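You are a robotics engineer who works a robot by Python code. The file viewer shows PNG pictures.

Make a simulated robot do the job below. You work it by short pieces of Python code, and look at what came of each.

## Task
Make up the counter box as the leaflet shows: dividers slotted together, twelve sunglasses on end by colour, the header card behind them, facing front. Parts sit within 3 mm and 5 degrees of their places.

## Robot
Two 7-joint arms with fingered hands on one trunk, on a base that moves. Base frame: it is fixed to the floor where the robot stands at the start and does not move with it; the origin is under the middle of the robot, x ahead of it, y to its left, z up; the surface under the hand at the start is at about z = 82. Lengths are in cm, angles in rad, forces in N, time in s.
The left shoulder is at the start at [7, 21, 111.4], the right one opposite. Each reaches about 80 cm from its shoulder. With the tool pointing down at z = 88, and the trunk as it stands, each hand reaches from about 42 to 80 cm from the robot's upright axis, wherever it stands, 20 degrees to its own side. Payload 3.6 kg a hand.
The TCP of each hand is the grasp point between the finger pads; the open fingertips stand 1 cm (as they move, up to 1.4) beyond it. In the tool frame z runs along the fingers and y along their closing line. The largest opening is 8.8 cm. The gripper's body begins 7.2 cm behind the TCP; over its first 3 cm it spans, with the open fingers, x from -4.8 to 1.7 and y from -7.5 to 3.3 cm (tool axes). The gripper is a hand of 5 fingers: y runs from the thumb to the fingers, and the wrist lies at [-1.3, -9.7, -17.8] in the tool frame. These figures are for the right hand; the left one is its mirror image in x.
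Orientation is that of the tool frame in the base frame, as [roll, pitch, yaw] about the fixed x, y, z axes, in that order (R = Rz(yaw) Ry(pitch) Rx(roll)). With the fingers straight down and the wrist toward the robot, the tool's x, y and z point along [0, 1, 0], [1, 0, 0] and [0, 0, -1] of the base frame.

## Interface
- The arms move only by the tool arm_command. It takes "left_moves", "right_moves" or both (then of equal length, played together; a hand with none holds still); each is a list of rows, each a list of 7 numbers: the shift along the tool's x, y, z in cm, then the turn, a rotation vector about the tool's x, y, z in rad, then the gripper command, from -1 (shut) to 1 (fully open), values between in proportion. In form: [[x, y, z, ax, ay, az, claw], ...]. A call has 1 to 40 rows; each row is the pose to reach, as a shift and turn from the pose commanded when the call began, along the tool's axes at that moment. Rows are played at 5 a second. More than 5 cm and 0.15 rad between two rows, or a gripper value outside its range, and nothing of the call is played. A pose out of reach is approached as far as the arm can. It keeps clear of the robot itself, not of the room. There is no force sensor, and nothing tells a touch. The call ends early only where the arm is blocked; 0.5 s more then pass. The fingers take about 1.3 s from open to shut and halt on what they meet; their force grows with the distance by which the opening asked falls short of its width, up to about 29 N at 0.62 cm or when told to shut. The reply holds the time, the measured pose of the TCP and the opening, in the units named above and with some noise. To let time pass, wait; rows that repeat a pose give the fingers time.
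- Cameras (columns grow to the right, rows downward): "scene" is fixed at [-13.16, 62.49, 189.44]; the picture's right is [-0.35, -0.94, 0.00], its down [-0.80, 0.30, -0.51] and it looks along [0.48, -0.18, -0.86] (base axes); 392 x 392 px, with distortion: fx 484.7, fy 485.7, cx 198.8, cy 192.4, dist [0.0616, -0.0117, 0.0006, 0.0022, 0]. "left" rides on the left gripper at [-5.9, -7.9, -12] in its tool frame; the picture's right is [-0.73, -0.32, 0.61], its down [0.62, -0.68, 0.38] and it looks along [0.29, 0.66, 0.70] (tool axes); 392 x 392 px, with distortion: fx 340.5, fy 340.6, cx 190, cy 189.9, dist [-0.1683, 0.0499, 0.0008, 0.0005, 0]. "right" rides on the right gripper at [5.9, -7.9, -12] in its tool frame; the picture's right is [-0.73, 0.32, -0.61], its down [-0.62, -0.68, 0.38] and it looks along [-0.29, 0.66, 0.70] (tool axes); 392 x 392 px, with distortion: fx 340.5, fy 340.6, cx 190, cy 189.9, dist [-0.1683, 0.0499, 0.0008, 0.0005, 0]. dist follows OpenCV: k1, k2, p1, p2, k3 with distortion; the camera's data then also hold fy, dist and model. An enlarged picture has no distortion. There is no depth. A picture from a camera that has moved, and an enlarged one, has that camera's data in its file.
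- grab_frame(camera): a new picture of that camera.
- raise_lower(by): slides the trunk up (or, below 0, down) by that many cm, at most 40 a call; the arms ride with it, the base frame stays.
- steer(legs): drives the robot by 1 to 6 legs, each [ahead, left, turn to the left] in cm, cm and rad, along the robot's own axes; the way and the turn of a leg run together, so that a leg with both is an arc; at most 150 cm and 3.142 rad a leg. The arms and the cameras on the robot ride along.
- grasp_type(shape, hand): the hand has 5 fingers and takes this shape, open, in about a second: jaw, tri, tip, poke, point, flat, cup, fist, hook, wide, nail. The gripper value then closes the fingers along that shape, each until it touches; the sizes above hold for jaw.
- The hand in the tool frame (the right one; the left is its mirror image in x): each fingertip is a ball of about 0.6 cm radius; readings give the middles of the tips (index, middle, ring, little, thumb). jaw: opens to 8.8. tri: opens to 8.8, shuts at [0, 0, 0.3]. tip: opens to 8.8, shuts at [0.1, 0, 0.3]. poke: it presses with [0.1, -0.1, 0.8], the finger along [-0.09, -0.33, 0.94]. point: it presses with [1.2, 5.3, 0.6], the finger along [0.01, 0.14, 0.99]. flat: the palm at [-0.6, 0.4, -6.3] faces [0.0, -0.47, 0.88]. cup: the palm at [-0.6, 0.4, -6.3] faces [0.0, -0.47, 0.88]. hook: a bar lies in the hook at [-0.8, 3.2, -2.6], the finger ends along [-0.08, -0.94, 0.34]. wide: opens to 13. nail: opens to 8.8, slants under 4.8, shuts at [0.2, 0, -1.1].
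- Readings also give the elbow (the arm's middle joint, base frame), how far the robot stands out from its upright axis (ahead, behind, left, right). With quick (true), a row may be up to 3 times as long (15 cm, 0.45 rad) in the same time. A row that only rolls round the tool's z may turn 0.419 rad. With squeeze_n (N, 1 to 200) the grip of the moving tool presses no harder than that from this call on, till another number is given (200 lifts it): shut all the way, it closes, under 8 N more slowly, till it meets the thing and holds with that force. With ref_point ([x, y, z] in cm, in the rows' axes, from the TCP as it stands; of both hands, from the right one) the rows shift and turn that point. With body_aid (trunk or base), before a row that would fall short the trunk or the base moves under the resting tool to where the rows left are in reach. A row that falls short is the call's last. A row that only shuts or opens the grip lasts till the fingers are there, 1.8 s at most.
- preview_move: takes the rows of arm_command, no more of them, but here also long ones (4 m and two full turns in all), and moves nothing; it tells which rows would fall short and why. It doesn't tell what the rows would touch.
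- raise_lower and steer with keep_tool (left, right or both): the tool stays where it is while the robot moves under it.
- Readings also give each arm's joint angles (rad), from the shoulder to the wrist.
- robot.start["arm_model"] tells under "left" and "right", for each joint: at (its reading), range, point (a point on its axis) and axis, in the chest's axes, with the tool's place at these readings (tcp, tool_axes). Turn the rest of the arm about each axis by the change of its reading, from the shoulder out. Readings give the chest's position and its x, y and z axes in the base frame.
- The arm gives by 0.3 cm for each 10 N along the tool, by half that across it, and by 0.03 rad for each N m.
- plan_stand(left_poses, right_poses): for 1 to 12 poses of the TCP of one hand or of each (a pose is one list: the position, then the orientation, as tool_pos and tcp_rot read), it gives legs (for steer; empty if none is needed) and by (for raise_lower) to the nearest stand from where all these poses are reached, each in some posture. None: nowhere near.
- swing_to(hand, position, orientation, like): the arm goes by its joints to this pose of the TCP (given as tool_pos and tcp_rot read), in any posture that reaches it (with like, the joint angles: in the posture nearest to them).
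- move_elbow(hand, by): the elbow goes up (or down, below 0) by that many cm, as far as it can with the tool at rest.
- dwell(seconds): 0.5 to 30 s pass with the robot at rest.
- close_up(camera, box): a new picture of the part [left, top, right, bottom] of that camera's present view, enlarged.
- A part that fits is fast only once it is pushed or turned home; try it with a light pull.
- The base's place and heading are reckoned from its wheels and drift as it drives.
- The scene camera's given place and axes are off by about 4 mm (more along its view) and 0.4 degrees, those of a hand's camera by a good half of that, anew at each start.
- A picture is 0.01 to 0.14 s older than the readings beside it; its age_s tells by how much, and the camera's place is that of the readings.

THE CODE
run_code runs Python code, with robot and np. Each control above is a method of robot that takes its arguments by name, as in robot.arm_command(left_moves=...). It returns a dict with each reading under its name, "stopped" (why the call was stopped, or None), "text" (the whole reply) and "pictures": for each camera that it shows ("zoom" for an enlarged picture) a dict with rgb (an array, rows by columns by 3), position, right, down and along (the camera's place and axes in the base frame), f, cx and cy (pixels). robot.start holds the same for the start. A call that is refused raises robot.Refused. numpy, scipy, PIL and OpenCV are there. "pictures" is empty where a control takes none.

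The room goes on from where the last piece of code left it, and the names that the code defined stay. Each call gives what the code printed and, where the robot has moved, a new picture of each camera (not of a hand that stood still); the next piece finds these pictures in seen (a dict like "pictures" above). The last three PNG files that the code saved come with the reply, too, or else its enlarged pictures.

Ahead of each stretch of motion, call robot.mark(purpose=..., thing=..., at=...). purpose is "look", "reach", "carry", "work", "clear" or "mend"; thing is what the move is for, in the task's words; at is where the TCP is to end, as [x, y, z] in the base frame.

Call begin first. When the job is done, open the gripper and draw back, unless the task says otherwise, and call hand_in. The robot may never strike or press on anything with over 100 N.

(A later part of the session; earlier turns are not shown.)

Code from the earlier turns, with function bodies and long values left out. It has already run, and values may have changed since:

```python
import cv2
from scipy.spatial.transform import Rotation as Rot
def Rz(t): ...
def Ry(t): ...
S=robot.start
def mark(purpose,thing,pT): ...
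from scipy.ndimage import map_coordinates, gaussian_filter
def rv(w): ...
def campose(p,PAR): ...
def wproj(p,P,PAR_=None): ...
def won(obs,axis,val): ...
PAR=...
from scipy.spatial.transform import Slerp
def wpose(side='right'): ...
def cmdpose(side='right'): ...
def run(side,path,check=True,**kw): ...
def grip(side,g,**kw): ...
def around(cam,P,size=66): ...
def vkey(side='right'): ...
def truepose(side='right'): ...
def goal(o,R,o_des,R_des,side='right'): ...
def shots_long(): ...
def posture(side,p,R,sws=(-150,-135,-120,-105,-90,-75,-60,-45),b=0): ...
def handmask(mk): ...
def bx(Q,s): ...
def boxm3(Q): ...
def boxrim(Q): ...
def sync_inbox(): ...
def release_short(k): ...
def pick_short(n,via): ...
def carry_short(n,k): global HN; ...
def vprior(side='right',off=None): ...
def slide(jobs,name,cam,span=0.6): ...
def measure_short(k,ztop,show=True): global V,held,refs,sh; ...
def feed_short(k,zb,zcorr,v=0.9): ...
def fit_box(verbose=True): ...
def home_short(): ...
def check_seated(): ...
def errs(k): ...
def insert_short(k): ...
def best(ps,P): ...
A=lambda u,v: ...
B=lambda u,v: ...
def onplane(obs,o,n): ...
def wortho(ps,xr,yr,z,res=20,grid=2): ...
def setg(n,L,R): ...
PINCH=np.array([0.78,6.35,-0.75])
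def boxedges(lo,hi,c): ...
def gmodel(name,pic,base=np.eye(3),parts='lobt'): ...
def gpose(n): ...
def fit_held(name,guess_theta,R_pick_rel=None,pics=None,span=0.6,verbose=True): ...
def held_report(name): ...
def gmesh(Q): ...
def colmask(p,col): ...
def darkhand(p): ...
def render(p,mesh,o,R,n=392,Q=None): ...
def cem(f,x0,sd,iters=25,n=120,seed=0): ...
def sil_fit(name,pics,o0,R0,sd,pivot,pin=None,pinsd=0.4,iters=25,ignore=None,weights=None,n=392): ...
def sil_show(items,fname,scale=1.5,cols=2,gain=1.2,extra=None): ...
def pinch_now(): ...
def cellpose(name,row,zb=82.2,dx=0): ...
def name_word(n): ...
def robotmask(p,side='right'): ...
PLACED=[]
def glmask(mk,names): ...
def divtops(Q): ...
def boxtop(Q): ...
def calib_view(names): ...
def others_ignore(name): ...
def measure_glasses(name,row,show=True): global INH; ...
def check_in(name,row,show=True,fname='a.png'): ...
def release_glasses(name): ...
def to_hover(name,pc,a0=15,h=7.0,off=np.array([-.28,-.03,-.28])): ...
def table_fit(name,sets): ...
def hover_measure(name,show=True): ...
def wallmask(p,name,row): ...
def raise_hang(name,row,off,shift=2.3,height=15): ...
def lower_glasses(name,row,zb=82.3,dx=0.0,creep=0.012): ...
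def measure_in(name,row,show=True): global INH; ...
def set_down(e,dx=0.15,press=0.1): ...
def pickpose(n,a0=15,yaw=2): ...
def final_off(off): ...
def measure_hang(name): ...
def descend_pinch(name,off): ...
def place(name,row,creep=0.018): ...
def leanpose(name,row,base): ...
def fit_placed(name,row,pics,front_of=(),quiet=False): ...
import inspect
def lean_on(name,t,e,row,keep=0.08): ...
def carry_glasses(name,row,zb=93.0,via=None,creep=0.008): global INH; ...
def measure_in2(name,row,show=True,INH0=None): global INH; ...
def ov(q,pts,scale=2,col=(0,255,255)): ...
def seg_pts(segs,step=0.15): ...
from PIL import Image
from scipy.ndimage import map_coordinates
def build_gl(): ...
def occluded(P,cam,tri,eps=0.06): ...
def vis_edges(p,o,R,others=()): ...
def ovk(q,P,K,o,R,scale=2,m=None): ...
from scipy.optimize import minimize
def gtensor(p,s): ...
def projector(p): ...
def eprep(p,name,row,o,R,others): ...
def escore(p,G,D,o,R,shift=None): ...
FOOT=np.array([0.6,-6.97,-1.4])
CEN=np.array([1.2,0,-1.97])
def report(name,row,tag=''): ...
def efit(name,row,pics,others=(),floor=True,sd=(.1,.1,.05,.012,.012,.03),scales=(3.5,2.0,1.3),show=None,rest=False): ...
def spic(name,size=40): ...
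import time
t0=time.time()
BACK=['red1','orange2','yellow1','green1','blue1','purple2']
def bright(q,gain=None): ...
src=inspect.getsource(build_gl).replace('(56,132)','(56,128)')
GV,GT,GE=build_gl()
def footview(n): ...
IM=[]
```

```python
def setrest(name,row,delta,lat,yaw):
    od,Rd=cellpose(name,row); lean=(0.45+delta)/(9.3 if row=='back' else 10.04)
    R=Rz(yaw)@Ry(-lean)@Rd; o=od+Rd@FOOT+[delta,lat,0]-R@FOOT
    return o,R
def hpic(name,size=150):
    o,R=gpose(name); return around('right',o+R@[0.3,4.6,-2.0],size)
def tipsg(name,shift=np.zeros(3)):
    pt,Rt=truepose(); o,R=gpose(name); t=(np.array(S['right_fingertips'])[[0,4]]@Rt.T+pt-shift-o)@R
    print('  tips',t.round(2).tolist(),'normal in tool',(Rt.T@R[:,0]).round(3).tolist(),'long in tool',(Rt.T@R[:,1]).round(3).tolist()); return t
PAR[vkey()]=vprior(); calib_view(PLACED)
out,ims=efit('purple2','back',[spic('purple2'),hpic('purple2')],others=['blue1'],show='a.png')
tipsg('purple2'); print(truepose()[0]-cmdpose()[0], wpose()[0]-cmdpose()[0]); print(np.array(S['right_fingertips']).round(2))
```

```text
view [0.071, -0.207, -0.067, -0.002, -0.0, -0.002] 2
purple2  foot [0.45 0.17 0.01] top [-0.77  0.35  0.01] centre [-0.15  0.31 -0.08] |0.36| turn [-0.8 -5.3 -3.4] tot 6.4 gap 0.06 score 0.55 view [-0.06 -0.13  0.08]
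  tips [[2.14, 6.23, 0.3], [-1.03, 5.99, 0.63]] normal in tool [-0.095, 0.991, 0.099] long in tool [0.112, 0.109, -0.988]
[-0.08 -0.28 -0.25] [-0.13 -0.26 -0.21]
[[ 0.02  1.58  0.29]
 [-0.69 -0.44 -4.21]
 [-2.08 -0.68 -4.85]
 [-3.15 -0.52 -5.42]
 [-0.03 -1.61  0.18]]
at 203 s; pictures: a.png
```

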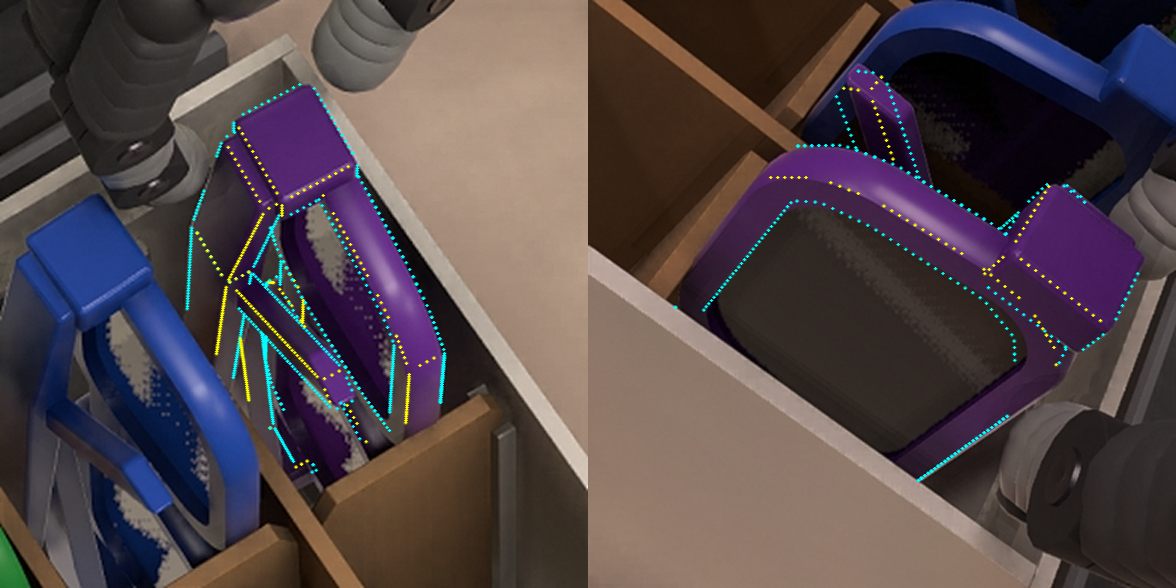

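```python
def repinch_pose(name,shift,aim=(0.77,6.25,-0.72),ny=-0.01):
    pt,Rt=truepose(); pt=pt-shift; o,R=gpose(name); pc,Rc,_=cmdpose(); mid=np.array(S['right_fingertips'])[[0,4]].mean(0)
    n=Rt.T@R[:,0]; dR=Rz(n[0]-ny); Rn=dR@Rt; pn=o+R@np.array(aim)-Rn@mid
    return pc+(pn-pt),dR@Rc
pg,Rg_=repinch_pose('purple2',np.array([-0.06,-0.13,0.08])); pc,Rc,g=cmdpose(); print(pg-pc,Rot.from_matrix(Rg_@Rc.T).as_rotvec())
mark('mend','purple sunglasses',pg)
sl=Slerp([0,1],Rot.from_matrix([Rc,Rg_]))
run('right',[(pc+(pg-pc)*f,sl(min(1,f*1.5)).as_matrix(),g) for f in (0.3,0.7,1.0)])
PAR[vkey()]=vprior(); calib_view(PLACED)
out,ims=efit('purple2','back',[spic('purple2'),hpic('purple2')],others=['blue1'],show='a.png'); tipsg('purple2')
```

```text
[-1.24  0.16  0.11] [ 0.    0.   -0.08]
t 204.2 rows 3 at [38.56, 42.51, 95.61] err [-0.22, -0.14, -0.39] rot [0.004, -0.002, -0.002] w 2.15 q [0.76, 0.88, -1.08, 1.65, 1.72, -1.01, -1.07]
  view [-0.052, -0.11, -0.106, -0.002, 0.001, 0.001] 2
purple2  foot [0.28 0.2  0.01] top [-0.8   0.34  0.01] centre [-0.25  0.33 -0.07] |0.42| turn [-0.6 -4.7 -3.9] tot 6.1 gap -0.03 score 0.54 view [-0.08 -0.11  0.08]
  tips [[2.31, 6.37, -0.95], [-0.87, 6.17, -0.86]] normal in tool [-0.02, 0.995, 0.095] long in tool [0.105, 0.097, -0.99]
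at 204 s; pictures: scene, right, a.png
```

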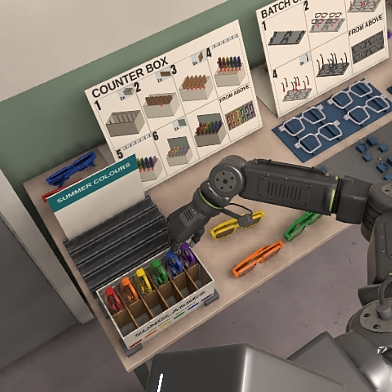

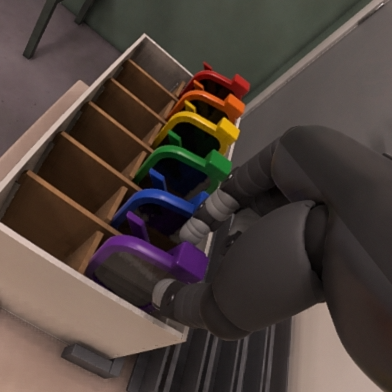

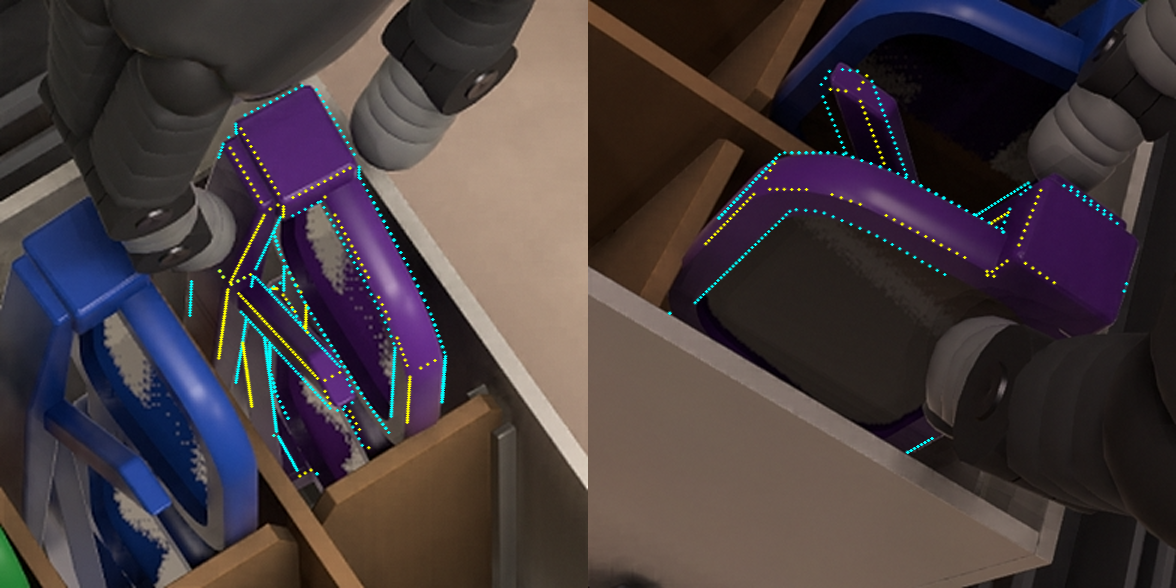

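```python
grip('right',-1,squeeze_n=9)
def meas(name,row,others,floor=False,show='a.png',follow=True):
    global INH
    PAR[vkey()]=vprior(); calib_view(list(set(PLACED+[name])))
    if follow:
        pt,Rt=truepose(); PAR[name]=np.concatenate([pt+Rt@INH[0],Rot.from_matrix(Rt@INH[1]).as_rotvec()])
    out,ims=efit(name,row,[spic(name),hpic(name)],others=others,floor=floor,sd=(.1,.1,.1,.012,.012,.03),show=show); tipsg(name)
    pt,Rt=truepose(); o,R=gpose(name); INH=(Rt.T@(o-pt),Rt.T@R); return out
f,t,x=meas('purple2','back',['blue1'],floor=True,follow=False)
```

```text
t 205.2 rows 1 at [38.58, 42.51, 95.58] err [-0.19, -0.13, -0.42] rot [0.003, -0.003, 0.001] w 1.39 q [0.76, 0.88, -1.08, 1.65, 1.72, -1.01, -1.07]
  view [-0.029, -0.101, -0.139, -0.003, -0.0, 0.002] 2
purple2  foot [0.43 0.33 0.01] top [-0.81  0.17  0.01] centre [-0.21  0.27 -0.07] |0.34| turn [ 0.7 -5.3 -1.3] tot 5.5 gap 0.04 score 0.53 view [-0.09 -0.06  0.03]
  tips [[2.0, 6.25, -0.95], [-0.49, 6.21, -0.98]] normal in tool [0.023, 0.997, 0.074] long in tool [0.113, 0.071, -0.991]
at 205 s; pictures: scene, right, a.png
```

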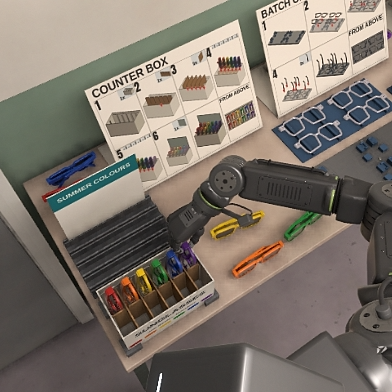

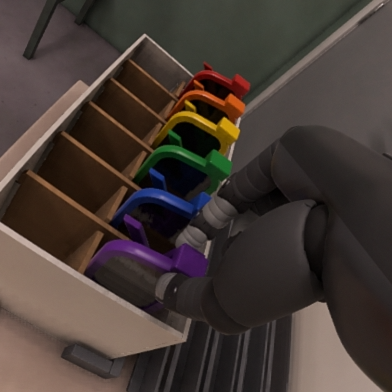

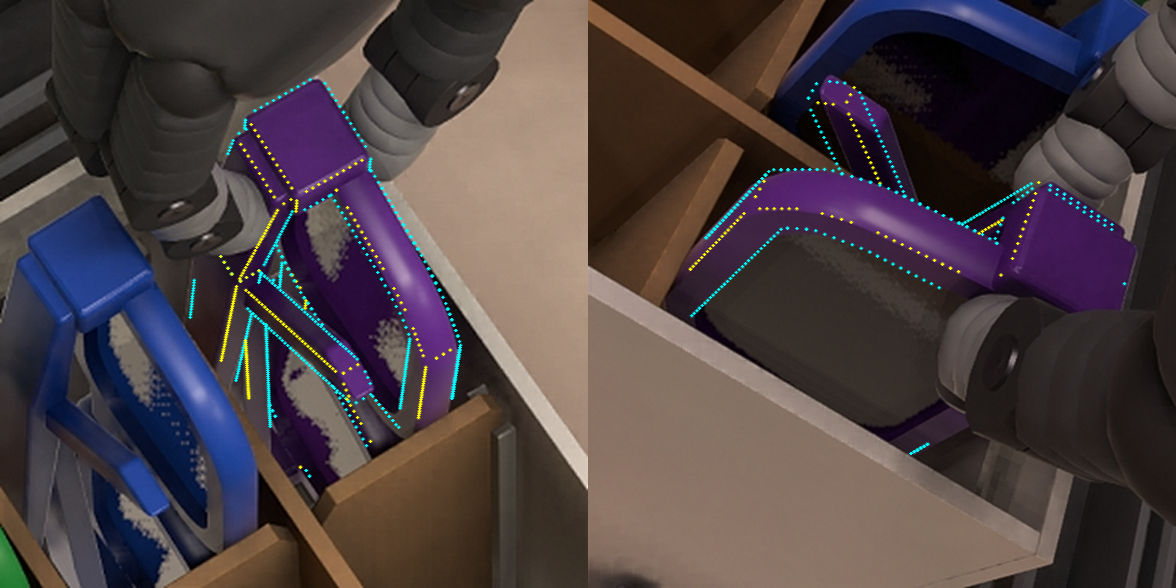

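```python
def restpose(name,row,delta=0.28,lat=0.04,gap=0.04):
    od,Rd=cellpose(name,row); lean=(0.45-gap+delta)/(9.3 if row=='back' else 10.04)
    R=Ry(-lean)@Rd; return od+Rd@FOOT+[delta,lat,0]-R@FOOT,R
def reseat(name,row,hop=0.25,foot=None,dz=0.0,**kw):
    o,R=gpose(name)
    if foot is not None:   # trust the top, take the foot as given
        od,Rd=cellpose(name,row); f=o+R@FOOT-od-Rd@FOOT; d=np.array(foot)-f[:2]; dR=rv([d[1]/13.3,-d[0]/13.3,0]); pin=o+R@PINCH; o=pin+dR@(o-pin); R=dR@R
    od,Rd=restpose(name,row,**kw); pg,Rg_=goal(o,R,od,Rd); pc,Rc,_=cmdpose(); pg=pg+[0,0,dz]
    print('  move',(pg-pc).round(2),Rot.from_matrix(Rg_@Rc.T).as_rotvec().round(3)); sl=Slerp([0,1],Rot.from_matrix([Rc,Rg_]))
    if hop: run('right',[(pc+(pg-pc)*0.3+[0,0,hop],sl(0.3).as_matrix(),-1),(pg+[0,0,hop],Rg_,-1),(pg+[0,0,hop*0.5],Rg_,-1),(pg,Rg_,-1)])
    else: run('right',[(pc+(pg-pc)*0.6,sl(0.6).as_matrix(),-1),(pg,Rg_,-1)])
reseat('purple2','back',foot=(0.35,0.29))
f,t,x=meas('purple2','back',['blue1'],floor=False)
```

```text
move [ 0.1  -0.13 -0.  ] [-0.01  0.01  0.02]
t 206.5 rows 4 at [38.81, 42.31, 95.54] err [-0.06, -0.21, -0.46] rot [0.002, -0.007, -0.002] w 1.27 q [0.78, 0.87, -1.08, 1.63, 1.73, -1.04, -1.09]
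  view [-0.005, -0.082, -0.124, -0.003, -0.0, 0.0] 2
purple2  foot [ 0.4  -0.04  0.17] top [-0.69  0.07  0.18] centre [-0.17  0.02  0.1 ] |0.19| turn [-0.5 -4.7  0.1] tot 4.7 gap 0.14 score 0.53 view [-0.11 -0.17  0.04]
  tips [[1.97, 6.03, -0.88], [-0.33, 5.96, -0.97]] normal in tool [0.027, 0.996, 0.085] long in tool [0.113, 0.082, -0.99]
at 207 s; pictures: scene, a.png
```

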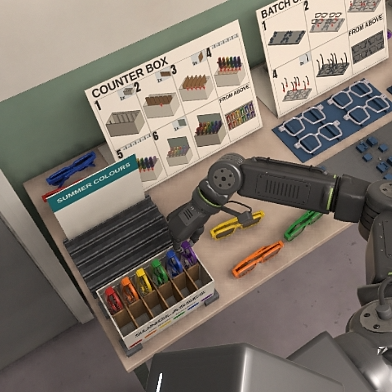

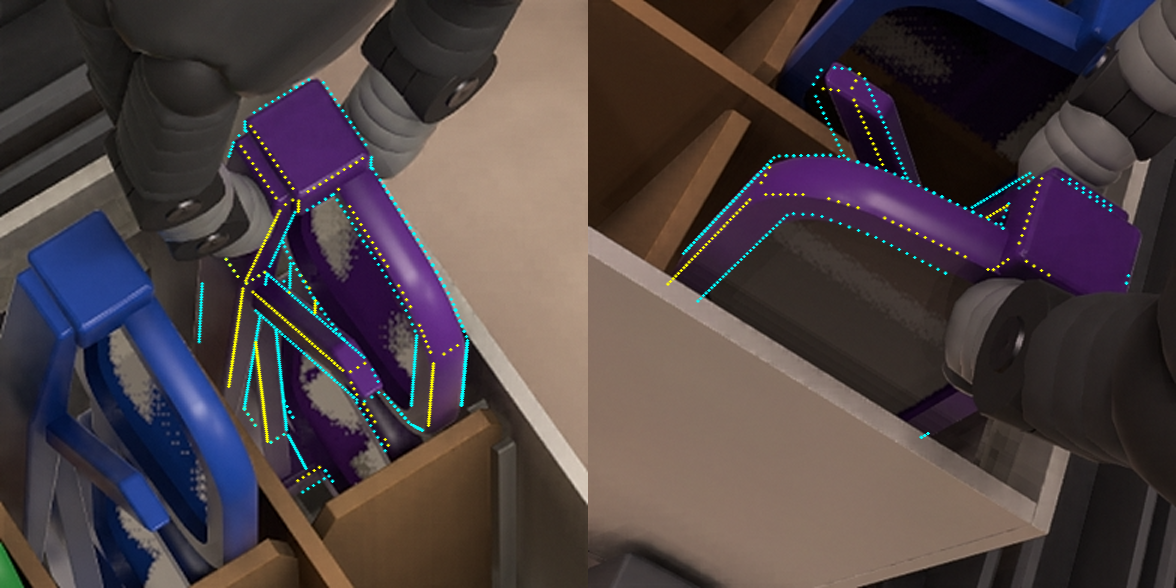

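```python
out,ims=efit('purple2','back',[spic('purple2')],others=['blue1'],floor=True)
a=footview('purple2'); b=footview('green1')
o,R=gpose('purple2'); q=bright(around('scene',o+R@FOOT+[0.5,0,0],14))
Image.fromarray(np.hstack([a,cv2.resize(q['rgb'],a.shape[:2][::-1]),b])).save('a.png')
```

```text
purple2  foot [ 0.64 -0.08  0.01] top [-0.62  0.02  0.01] centre [-0.02 -0.03 -0.08] |0.09| turn [-0.4 -5.4  0.3] tot 5.4 gap 0.25 score 0.54
at 207 s; pictures: a.png
```

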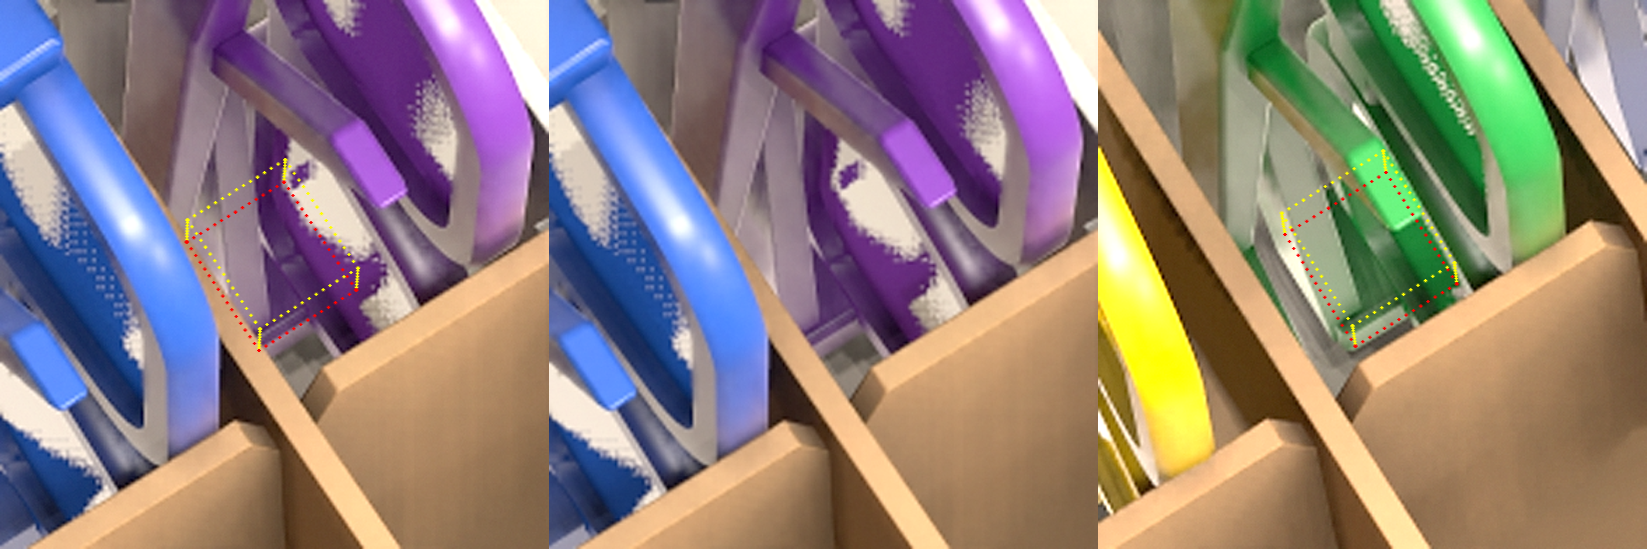

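```python
reseat('purple2','back',foot=(0.57,-0.05),hop=0.2,delta=0.25,gap=0.06)
f,t,x=meas('purple2','back',['blue1'],floor=True,show='b.png'); a=footview('purple2'); Image.fromarray(a).save('a.png')
```

```text
move [-0.04  0.02  0.01] [ 0.01  0.02 -0.  ]
t 207.9 rows 4 at [38.77, 42.31, 95.67] err [-0.06, -0.22, -0.34] rot [0.0, -0.005, 0.003] w 1.27 q [0.78, 0.86, -1.08, 1.62, 1.74, -1.06, -1.08]
  view [0.081, -0.162, -0.123, -0.004, -0.002, 0.001] 2
purple2  foot [0.35 0.08 0.  ] top [-0.64  0.12  0.01] centre [-0.16  0.11 -0.06] |0.21| turn [-0.2 -4.3 -0.4] tot 4.3 gap 0.14 score 0.51 view [-0.11 -0.02  0.11]
  tips [[1.85, 6.19, -0.9], [-0.45, 6.13, -0.98]] normal in tool [0.019, 0.996, 0.083] long in tool [0.125, 0.08, -0.989]
at 208 s; pictures: scene, b.png, a.png
```

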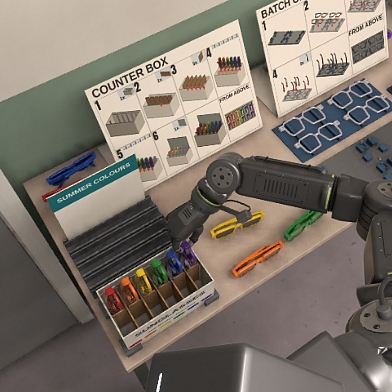

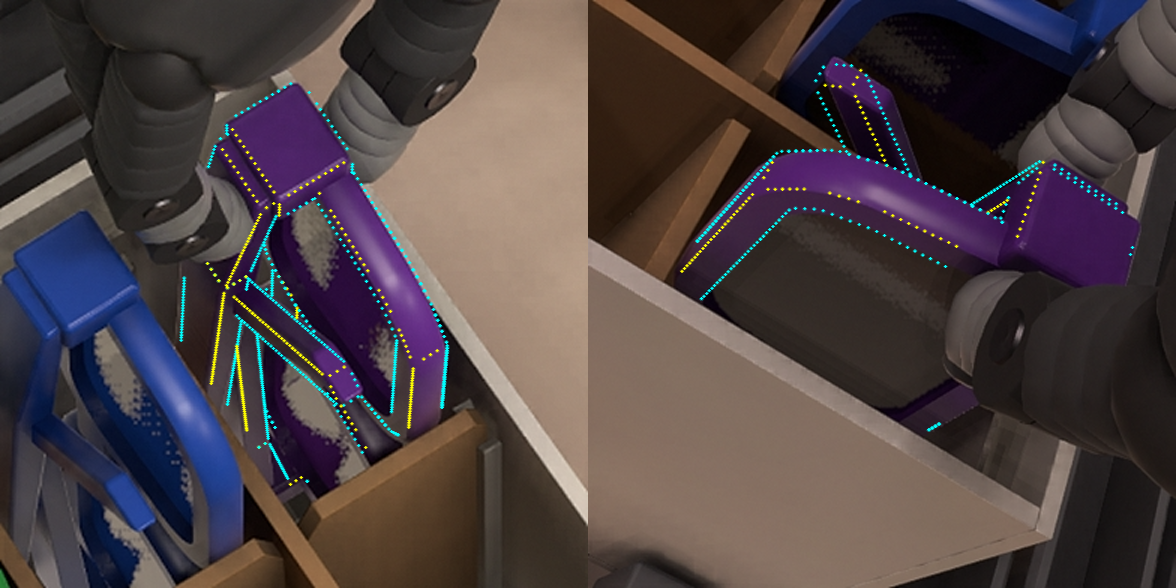

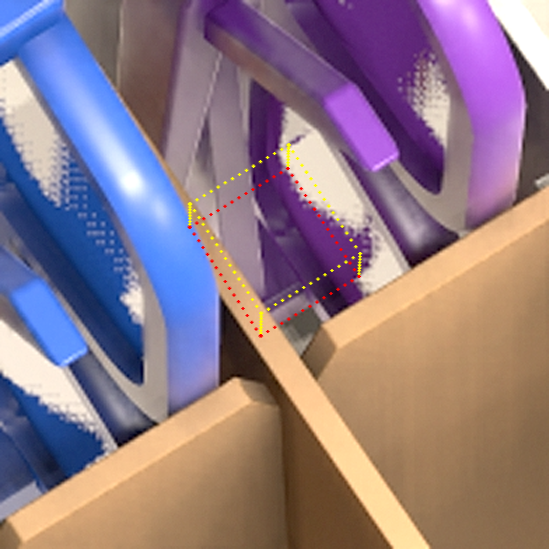

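```python
reseat('purple2','back',foot=(0.45,0.08),hop=0.4,delta=0.26,gap=0.05,dz=0.03)
f,t,x=meas('purple2','back',['blue1'],floor=True,show='b.png'); a=footview('purple2'); Image.fromarray(a).save('a.png')
```

```text
move [-0.04 -0.08  0.03] [0.   0.01 0.01]
t 209.1 rows 4 at [38.53, 42.32, 95.5] err [-0.25, -0.13, -0.54] rot [0.005, 0.001, -0.005] w 1.27 q [0.78, 0.86, -1.08, 1.6, 1.76, -1.08, -1.09]
  view [-0.15, -0.042, -0.131, -0.002, 0.003, -0.001] 2
purple2  foot [0.17 0.12 0.  ] top [-0.74  0.08  0.02] centre [-0.3   0.11 -0.05] |0.32| turn [ 0.2 -3.9 -0.4] tot 3.9 gap 0.01 score 0.50 view [-0.02  0.   -0.01]
  tips [[1.94, 6.22, -1.12], [-0.36, 6.16, -1.19]] normal in tool [0.018, 0.996, 0.084] long in tool [0.138, 0.081, -0.987]
at 209 s; pictures: scene, b.png, a.png
```

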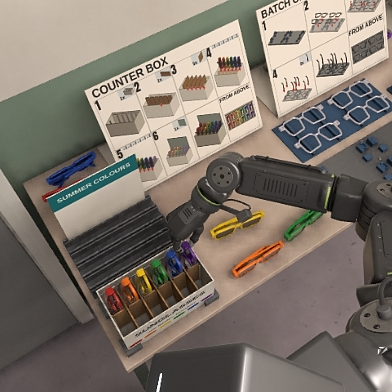

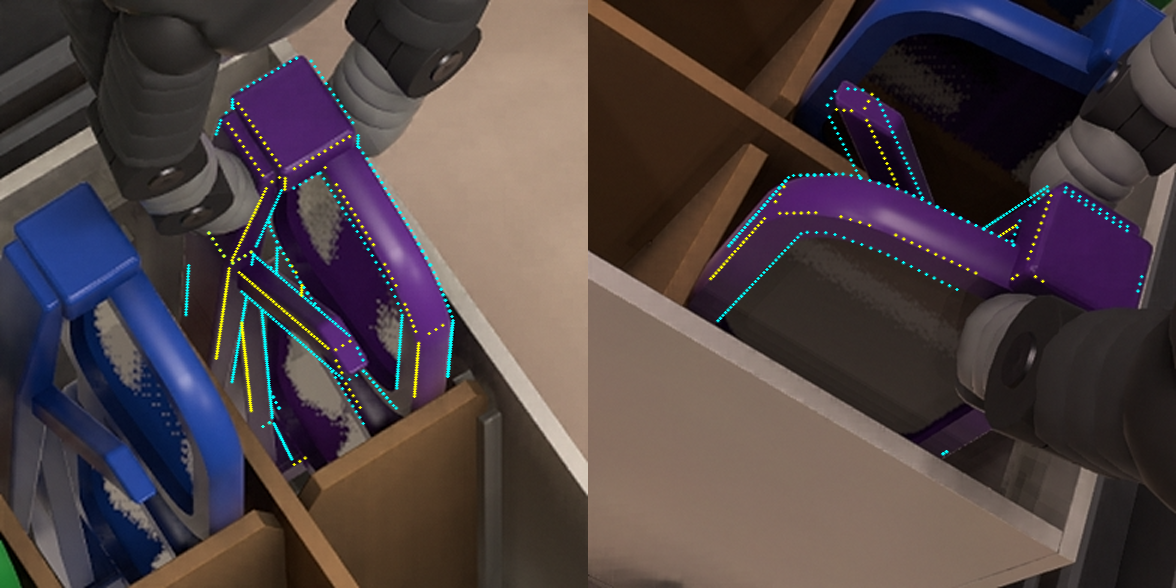

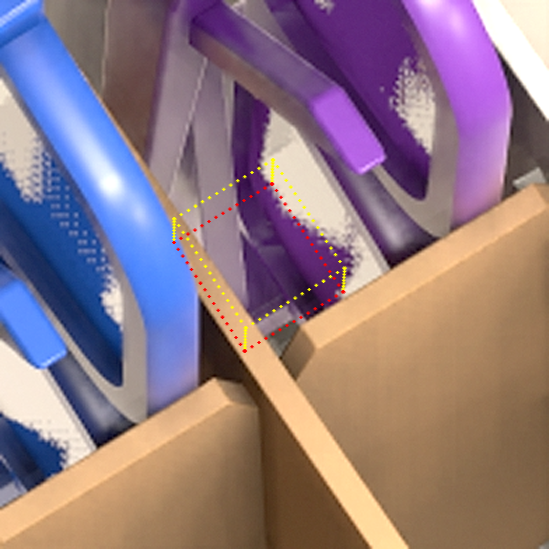

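```python
PLACED.remove('purple2'); pc=release_glasses('purple2')
out,ims=efit('purple2','back',[spic('purple2')],others=['blue1'],show='b.png'); a=footview('purple2')
out,ims=efit('blue1','back',[spic('blue1')],others=['green1']); b=footview('blue1')
Image.fromarray(np.hstack([a,b])).save('a.png')
```

```text
t 210.6 rows 1 at [38.54, 42.33, 95.51] err [-0.25, -0.12, -0.53] rot [0.005, -0.002, -0.006] w 2.14 q [0.78, 0.86, -1.08, 1.6, 1.76, -1.08, -1.09]
purple2  foot [0.47 0.07 0.01] top [-0.87  0.19  0.  ] centre [-0.21  0.15 -0.09] |0.28| turn [-0.5 -5.8 -1.4] tot 6.0 gap 0.02 score 0.56
blue1    foot [ 0.16 -0.02  0.01] top [-0.68  0.14  0.02] centre [-0.29  0.04 -0.05] |0.29| turn [-0.6 -3.6  1.6] tot 4.0 gap 0.07 score 0.51
at 211 s; pictures: scene, right, b.png, a.png
```

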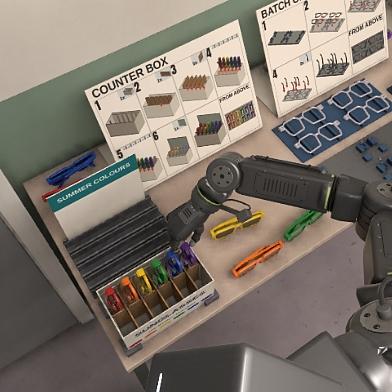

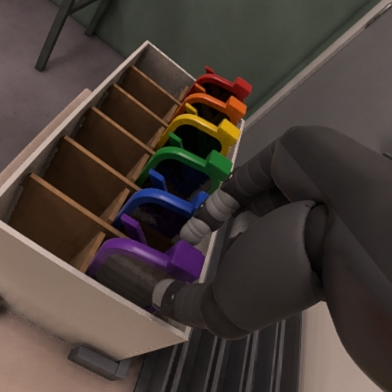

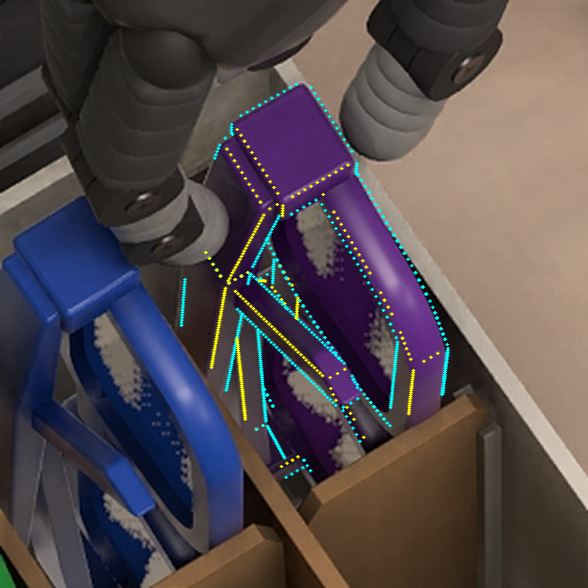

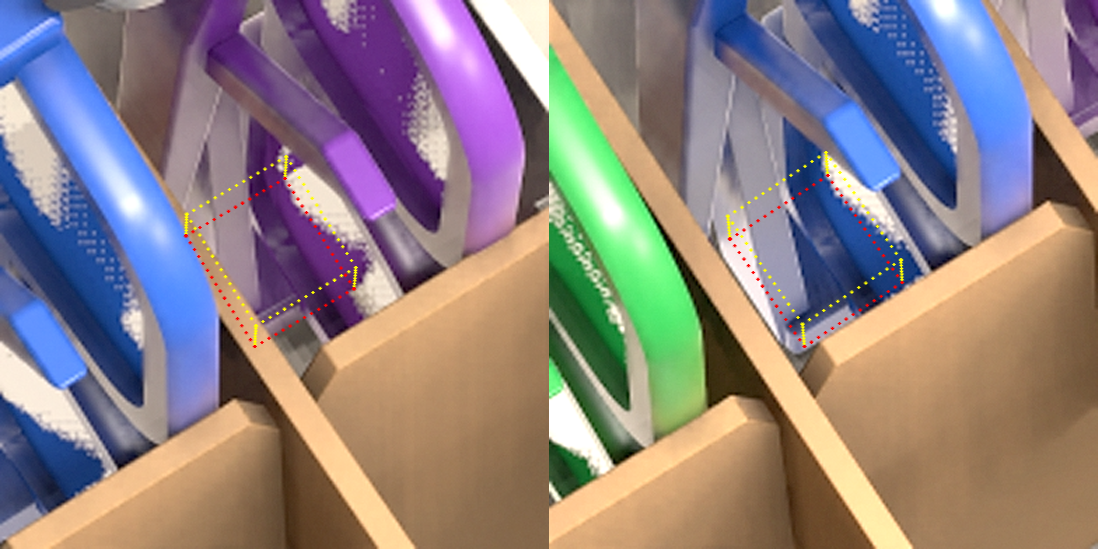

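```python
mark('mend','purple sunglasses',cmdpose()[0]+[0.4,0,0])
grip('right',-1,squeeze_n=9)
f,t,x=meas('purple2','back',['blue1'],floor=True,follow=False,show='b.png')
reseat('purple2','back',foot=(0.52,f[1]),hop=0.4,delta=0.17,gap=0.17,dz=-0.08)
f,t,x=meas('purple2','back',['blue1'],floor=True,show='b.png'); a=footview('purple2'); Image.fromarray(a).save('a.png')
```

```text
t 211.6 rows 1 at [38.56, 42.32, 95.5] err [-0.23, -0.12, -0.54] rot [0.005, -0.002, -0.006] w 1.19 q [0.78, 0.86, -1.08, 1.6, 1.76, -1.08, -1.09]
  view [-0.137, -0.021, -0.139, -0.002, 0.003, -0.001] 2
purple2  foot [0.47 0.04 0.01] top [-0.88  0.17  0.  ] centre [-0.22  0.12 -0.09] |0.27| turn [-0.6 -5.8 -0.7] tot 5.9 gap 0.02 score 0.54 view [-0.03 -0.06  0.02]
  tips [[1.97, 6.35, -0.81], [-0.55, 6.19, -1.0]] normal in tool [0.012, 0.995, 0.096] long in tool [0.169, 0.092, -0.981]
  move [ 0.41 -0.13 -0.06] [0.01 0.06 0.01]
t 212.8 rows 4 at [39.04, 42.06, 95.74] err [-0.16, -0.25, -0.24] rot [0.004, -0.006, -0.002] w 1.20 q [0.8, 0.82, -1.07, 1.53, 1.8, -1.14, -1.12]
  view [-0.041, -0.128, 0.002, -0.0, 0.001, -0.001] 2
purple2  foot [0.3  0.14 0.01] top [-0.53 -0.1   0.03] centre [-0.12  0.03 -0.03] |0.13| turn [ 1.  -3.6 -0.6] tot 3.8 gap 0.20 score 0.51 view [-0.06 -0.1   0.05]
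  tips [[2.03, 6.4, -0.65], [-0.49, 6.28, -0.81]] normal in tool [0.002, 0.997, 0.078] long in tool [0.183, 0.076, -0.98]
at 213 s; pictures: scene, right, b.png, a.png
```

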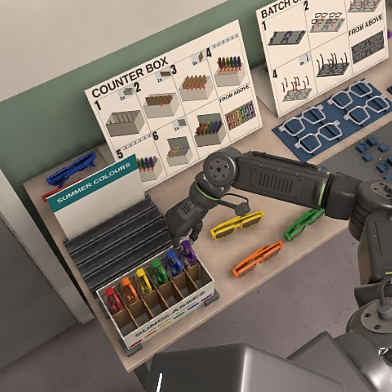

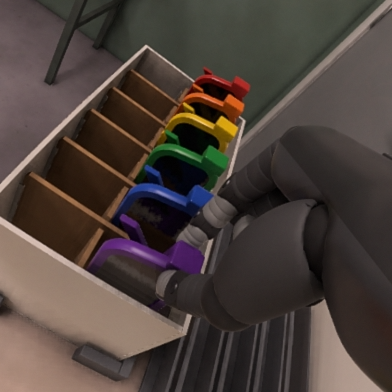

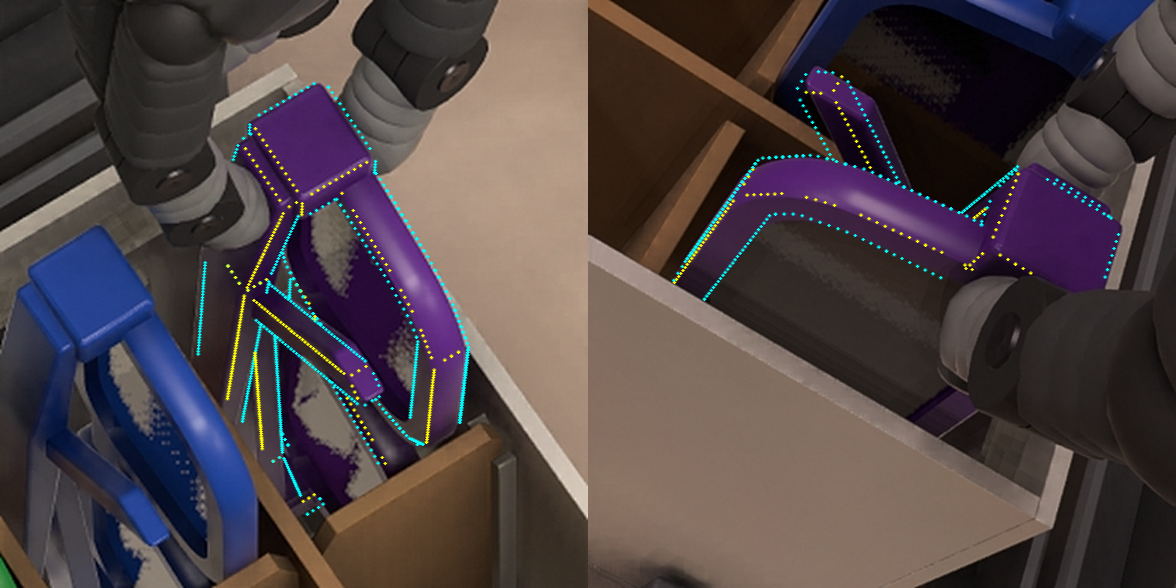

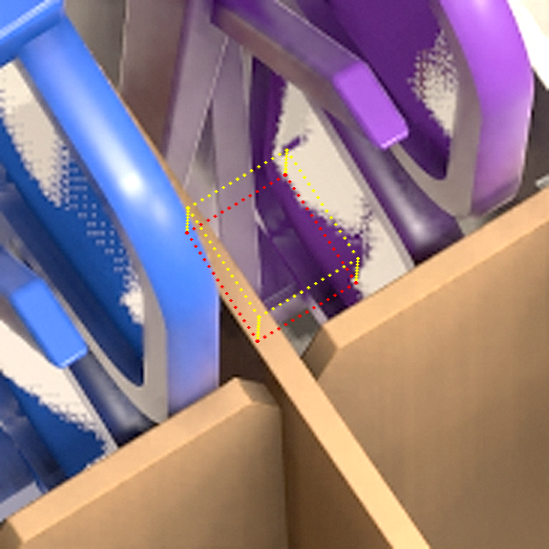

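```python
pc,Rc,_=cmdpose()
run('right',[(pc+[-0.03,0.1,0],rv([-0.012,0.009,0.005])@Rc,-1),(pc+[-0.03,0.12,-0.28],rv([-0.014,0.009,0.005])@Rc,-1)])
f,t,x=meas('purple2','back',['blue1'],floor=True,show=None); a=footview('purple2')
PLACED.remove('purple2'); pc=release_glasses('purple2')
out,ims=efit('purple2','back',[spic('purple2')],others=['blue1'],show='b.png',sd=(.2,.1,.05,.012,.02,.03)); b=footview('purple2')
Image.fromarray(np.hstack([a,b])).save('a.png')
```

```text
t 213.5 rows 2 at [39.04, 42.33, 95.57] err [-0.13, -0.11, -0.13] rot [0.003, -0.007, 0.002] w 1.25 q [0.81, 0.81, -1.08, 1.52, 1.79, -1.16, -1.1]
  view [0.021, -0.055, 0.078, 0.002, -0.001, 0.003] 2
purple2  foot [0.31 0.13 0.  ] top [-0.56  0.12  0.02] centre [-0.14  0.13 -0.05] |0.20| turn [ 0.  -3.7 -0.1] tot 3.7 gap 0.18 score 0.53 view [-0.02 -0.09  0.01]
  tips [[2.04, 6.23, -0.62], [-0.37, 6.19, -0.69]] normal in tool [-0.001, 0.997, 0.082] long in tool [0.192, 0.081, -0.978]
t 214.9 rows 1 at [39.03, 42.27, 95.34] err [-0.15, -0.17, -0.36] rot [0.003, -0.006, 0.002] w 2.16 q [0.81, 0.81, -1.08, 1.52, 1.79, -1.16, -1.11]
purple2  foot [0.38 0.13 0.01] top [-0.85  0.24  0.01] centre [-0.24  0.21 -0.08] |0.33| turn [-0.5 -5.3 -1.7] tot 5.6 gap -0.00 score 0.56
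at 215 s; pictures: scene, right, b.png, a.png
```

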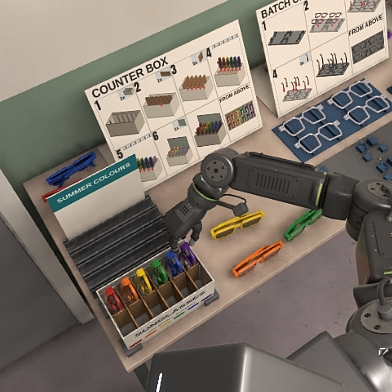

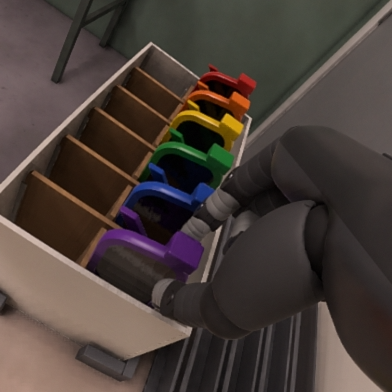

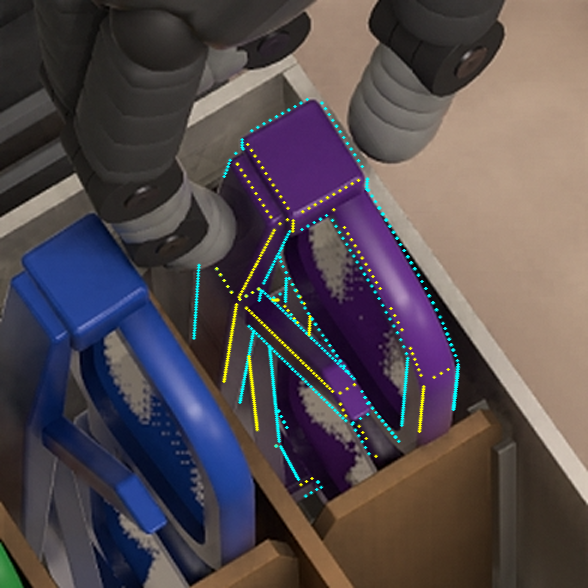

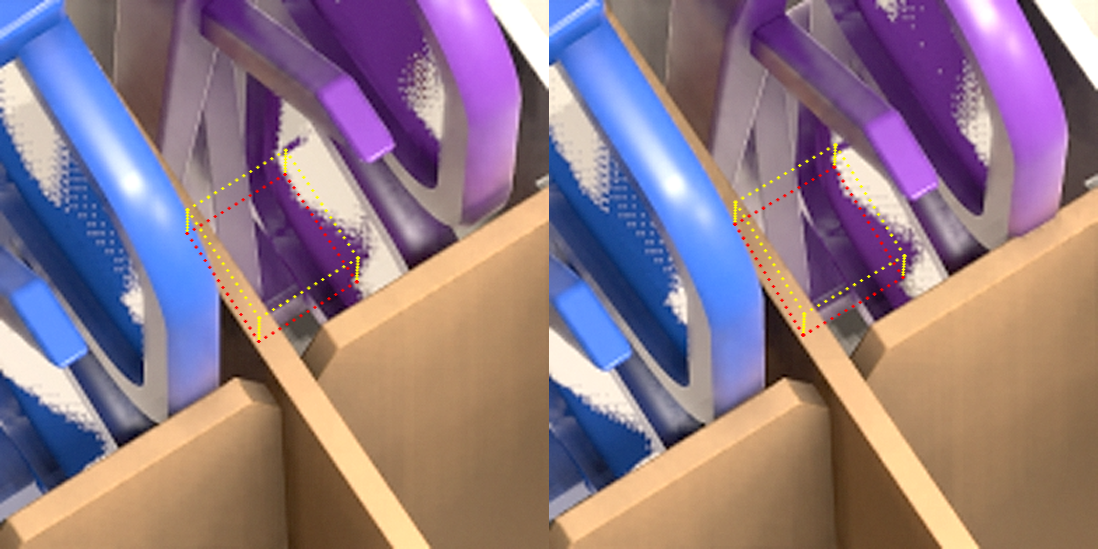

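```python
PAR[vkey()]=vprior(); calib_view(PLACED); tipsg('purple2')
pg,Rg_=repinch_pose('purple2',np.array([-0.03,-0.07,0.02]),aim=(0.75,6.25,-0.7)); pc,Rc,g=cmdpose(); print(pg-pc,Rot.from_matrix(Rg_@Rc.T).as_rotvec())
mark('mend','purple sunglasses',pg)
run('right',[(pg,Rg_,g),(pg,Rg_,-1)],squeeze_n=9)
f,t,x=meas('purple2','back',['blue1'],floor=True,follow=False,show=None)
reseat('purple2','back',foot=(0.43,f[1]),hop=0.45,delta=0.1,lat=-0.03,gap=0.14,dz=-0.05)
f,t,x=meas('purple2','back',['blue1'],floor=True,show='b.png'); a=footview('purple2'); Image.fromarray(a).save('a.png')
```

```text
view [-0.078, -0.129, -0.115, -0.003, 0.0, 0.002] 2
  tips [[2.27, 6.07, -0.6], [-1.05, 5.86, -0.48]] normal in tool [-0.028, 0.996, 0.082] long in tool [0.22, 0.086, -0.972]
[-0.22  0.08  0.29] [-0.   -0.   -0.02]
t 216.1 rows 2 at [38.78, 42.34, 95.65] err [-0.18, -0.16, -0.34] rot [0.001, -0.004, 0.002] w 1.39 q [0.8, 0.82, -1.08, 1.54, 1.78, -1.14, -1.08]
  view [-0.077, -0.115, -0.105, -0.002, 0.001, 0.001] 2
purple2  foot [0.48 0.06 0.  ] top [-0.87  0.12  0.  ] centre [-0.21  0.1  -0.09] |0.25| turn [-0.3 -5.8 -0.7] tot 5.8 gap 0.03 score 0.54 view [-0.03 -0.08  0.04]
  tips [[1.84, 6.28, -0.77], [-0.49, 6.16, -0.78]] normal in tool [0.007, 0.996, 0.083] long in tool [0.231, 0.079, -0.97]
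  move [ 0.39 -0.15 -0.04] [0.   0.05 0.01]
t 217.4 rows 4 at [39.15, 42.2, 95.6] err [-0.19, -0.16, -0.35] rot [0.005, -0.001, -0.001] w 1.29 q [0.82, 0.79, -1.08, 1.47, 1.82, -1.2, -1.1]
  view [-0.181, -0.065, -0.087, -0.001, 0.002, 0.001] 2
purple2  foot [0.35 0.04 0.01] top [-0.53 -0.06  0.02] centre [-0.11 -0.01 -0.04] |0.12| turn [ 0.4 -3.8 -0.3] tot 3.8 gap 0.21 score 0.50 view [-0.02 -0.02 -0.  ]
  tips [[1.95, 6.26, -0.86], [-0.39, 6.15, -0.87]] normal in tool [0.004, 0.997, 0.078] long in tool [0.251, 0.074, -0.965]
at 217 s; pictures: scene, right, b.png, a.png
```

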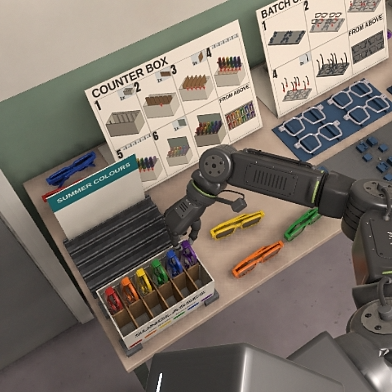

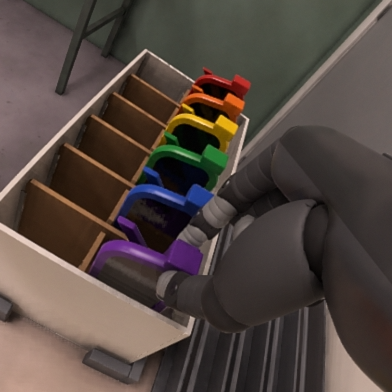

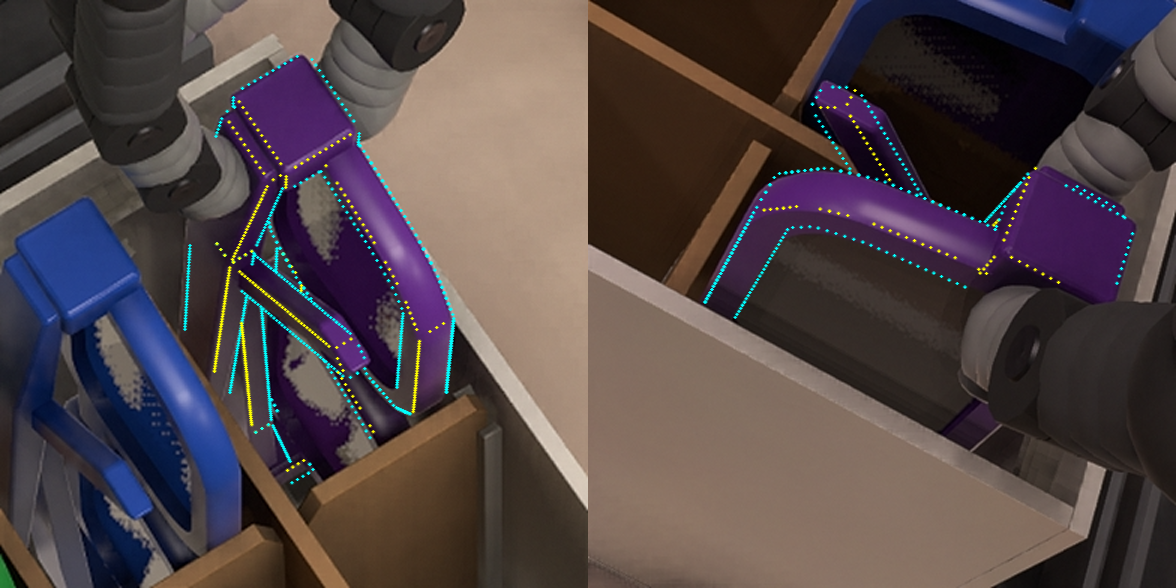

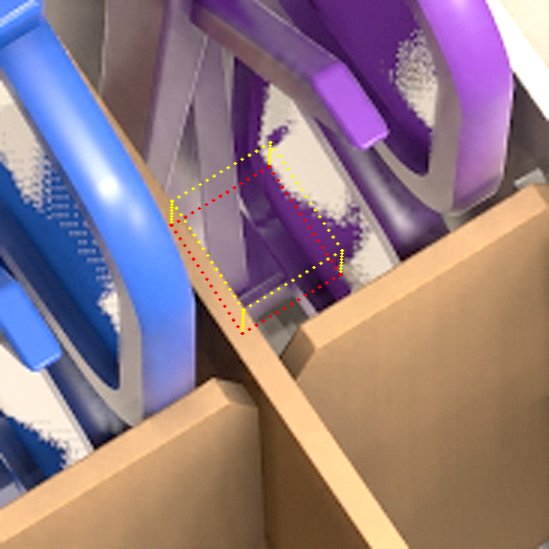

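```python
pc,Rc,_=cmdpose(); dR=rv([-0.004,0.02,0.003])
run('right',[(pc+[0,0,0.55],Rc,-1),(pc+[0,0.03,0.55],Rc,-1),(pc+[0,0.05,0.55],dR@Rc,-1)])
f,t,x=meas('purple2','back',['blue1'],floor=False,show='b.png'); a=footview('purple2'); Image.fromarray(a).save('a.png')
```

```text
t 218.3 rows 3 at [39.23, 42.31, 96.1] err [-0.11, -0.09, -0.4] rot [0.004, 0.003, 0.002] w 1.29 q [0.84, 0.78, -1.08, 1.46, 1.83, -1.24, -1.08]
  view [0.048, -0.079, -0.117, -0.004, -0.001, 0.001] 2
purple2  foot [0.13 0.01 0.52] top [-0.5   0.08  0.54] centre [-0.2   0.03  0.49] |0.53| turn [-0.3 -2.7  1. ] tot 2.9 gap 0.20 score 0.53 view [ 0.01 -0.15  0.12]
  tips [[1.82, 6.24, -0.64], [-0.52, 6.11, -0.7]] normal in tool [0.021, 0.996, 0.087] long in tool [0.251, 0.079, -0.965]
at 218 s; pictures: scene, right, b.png, a.png
```

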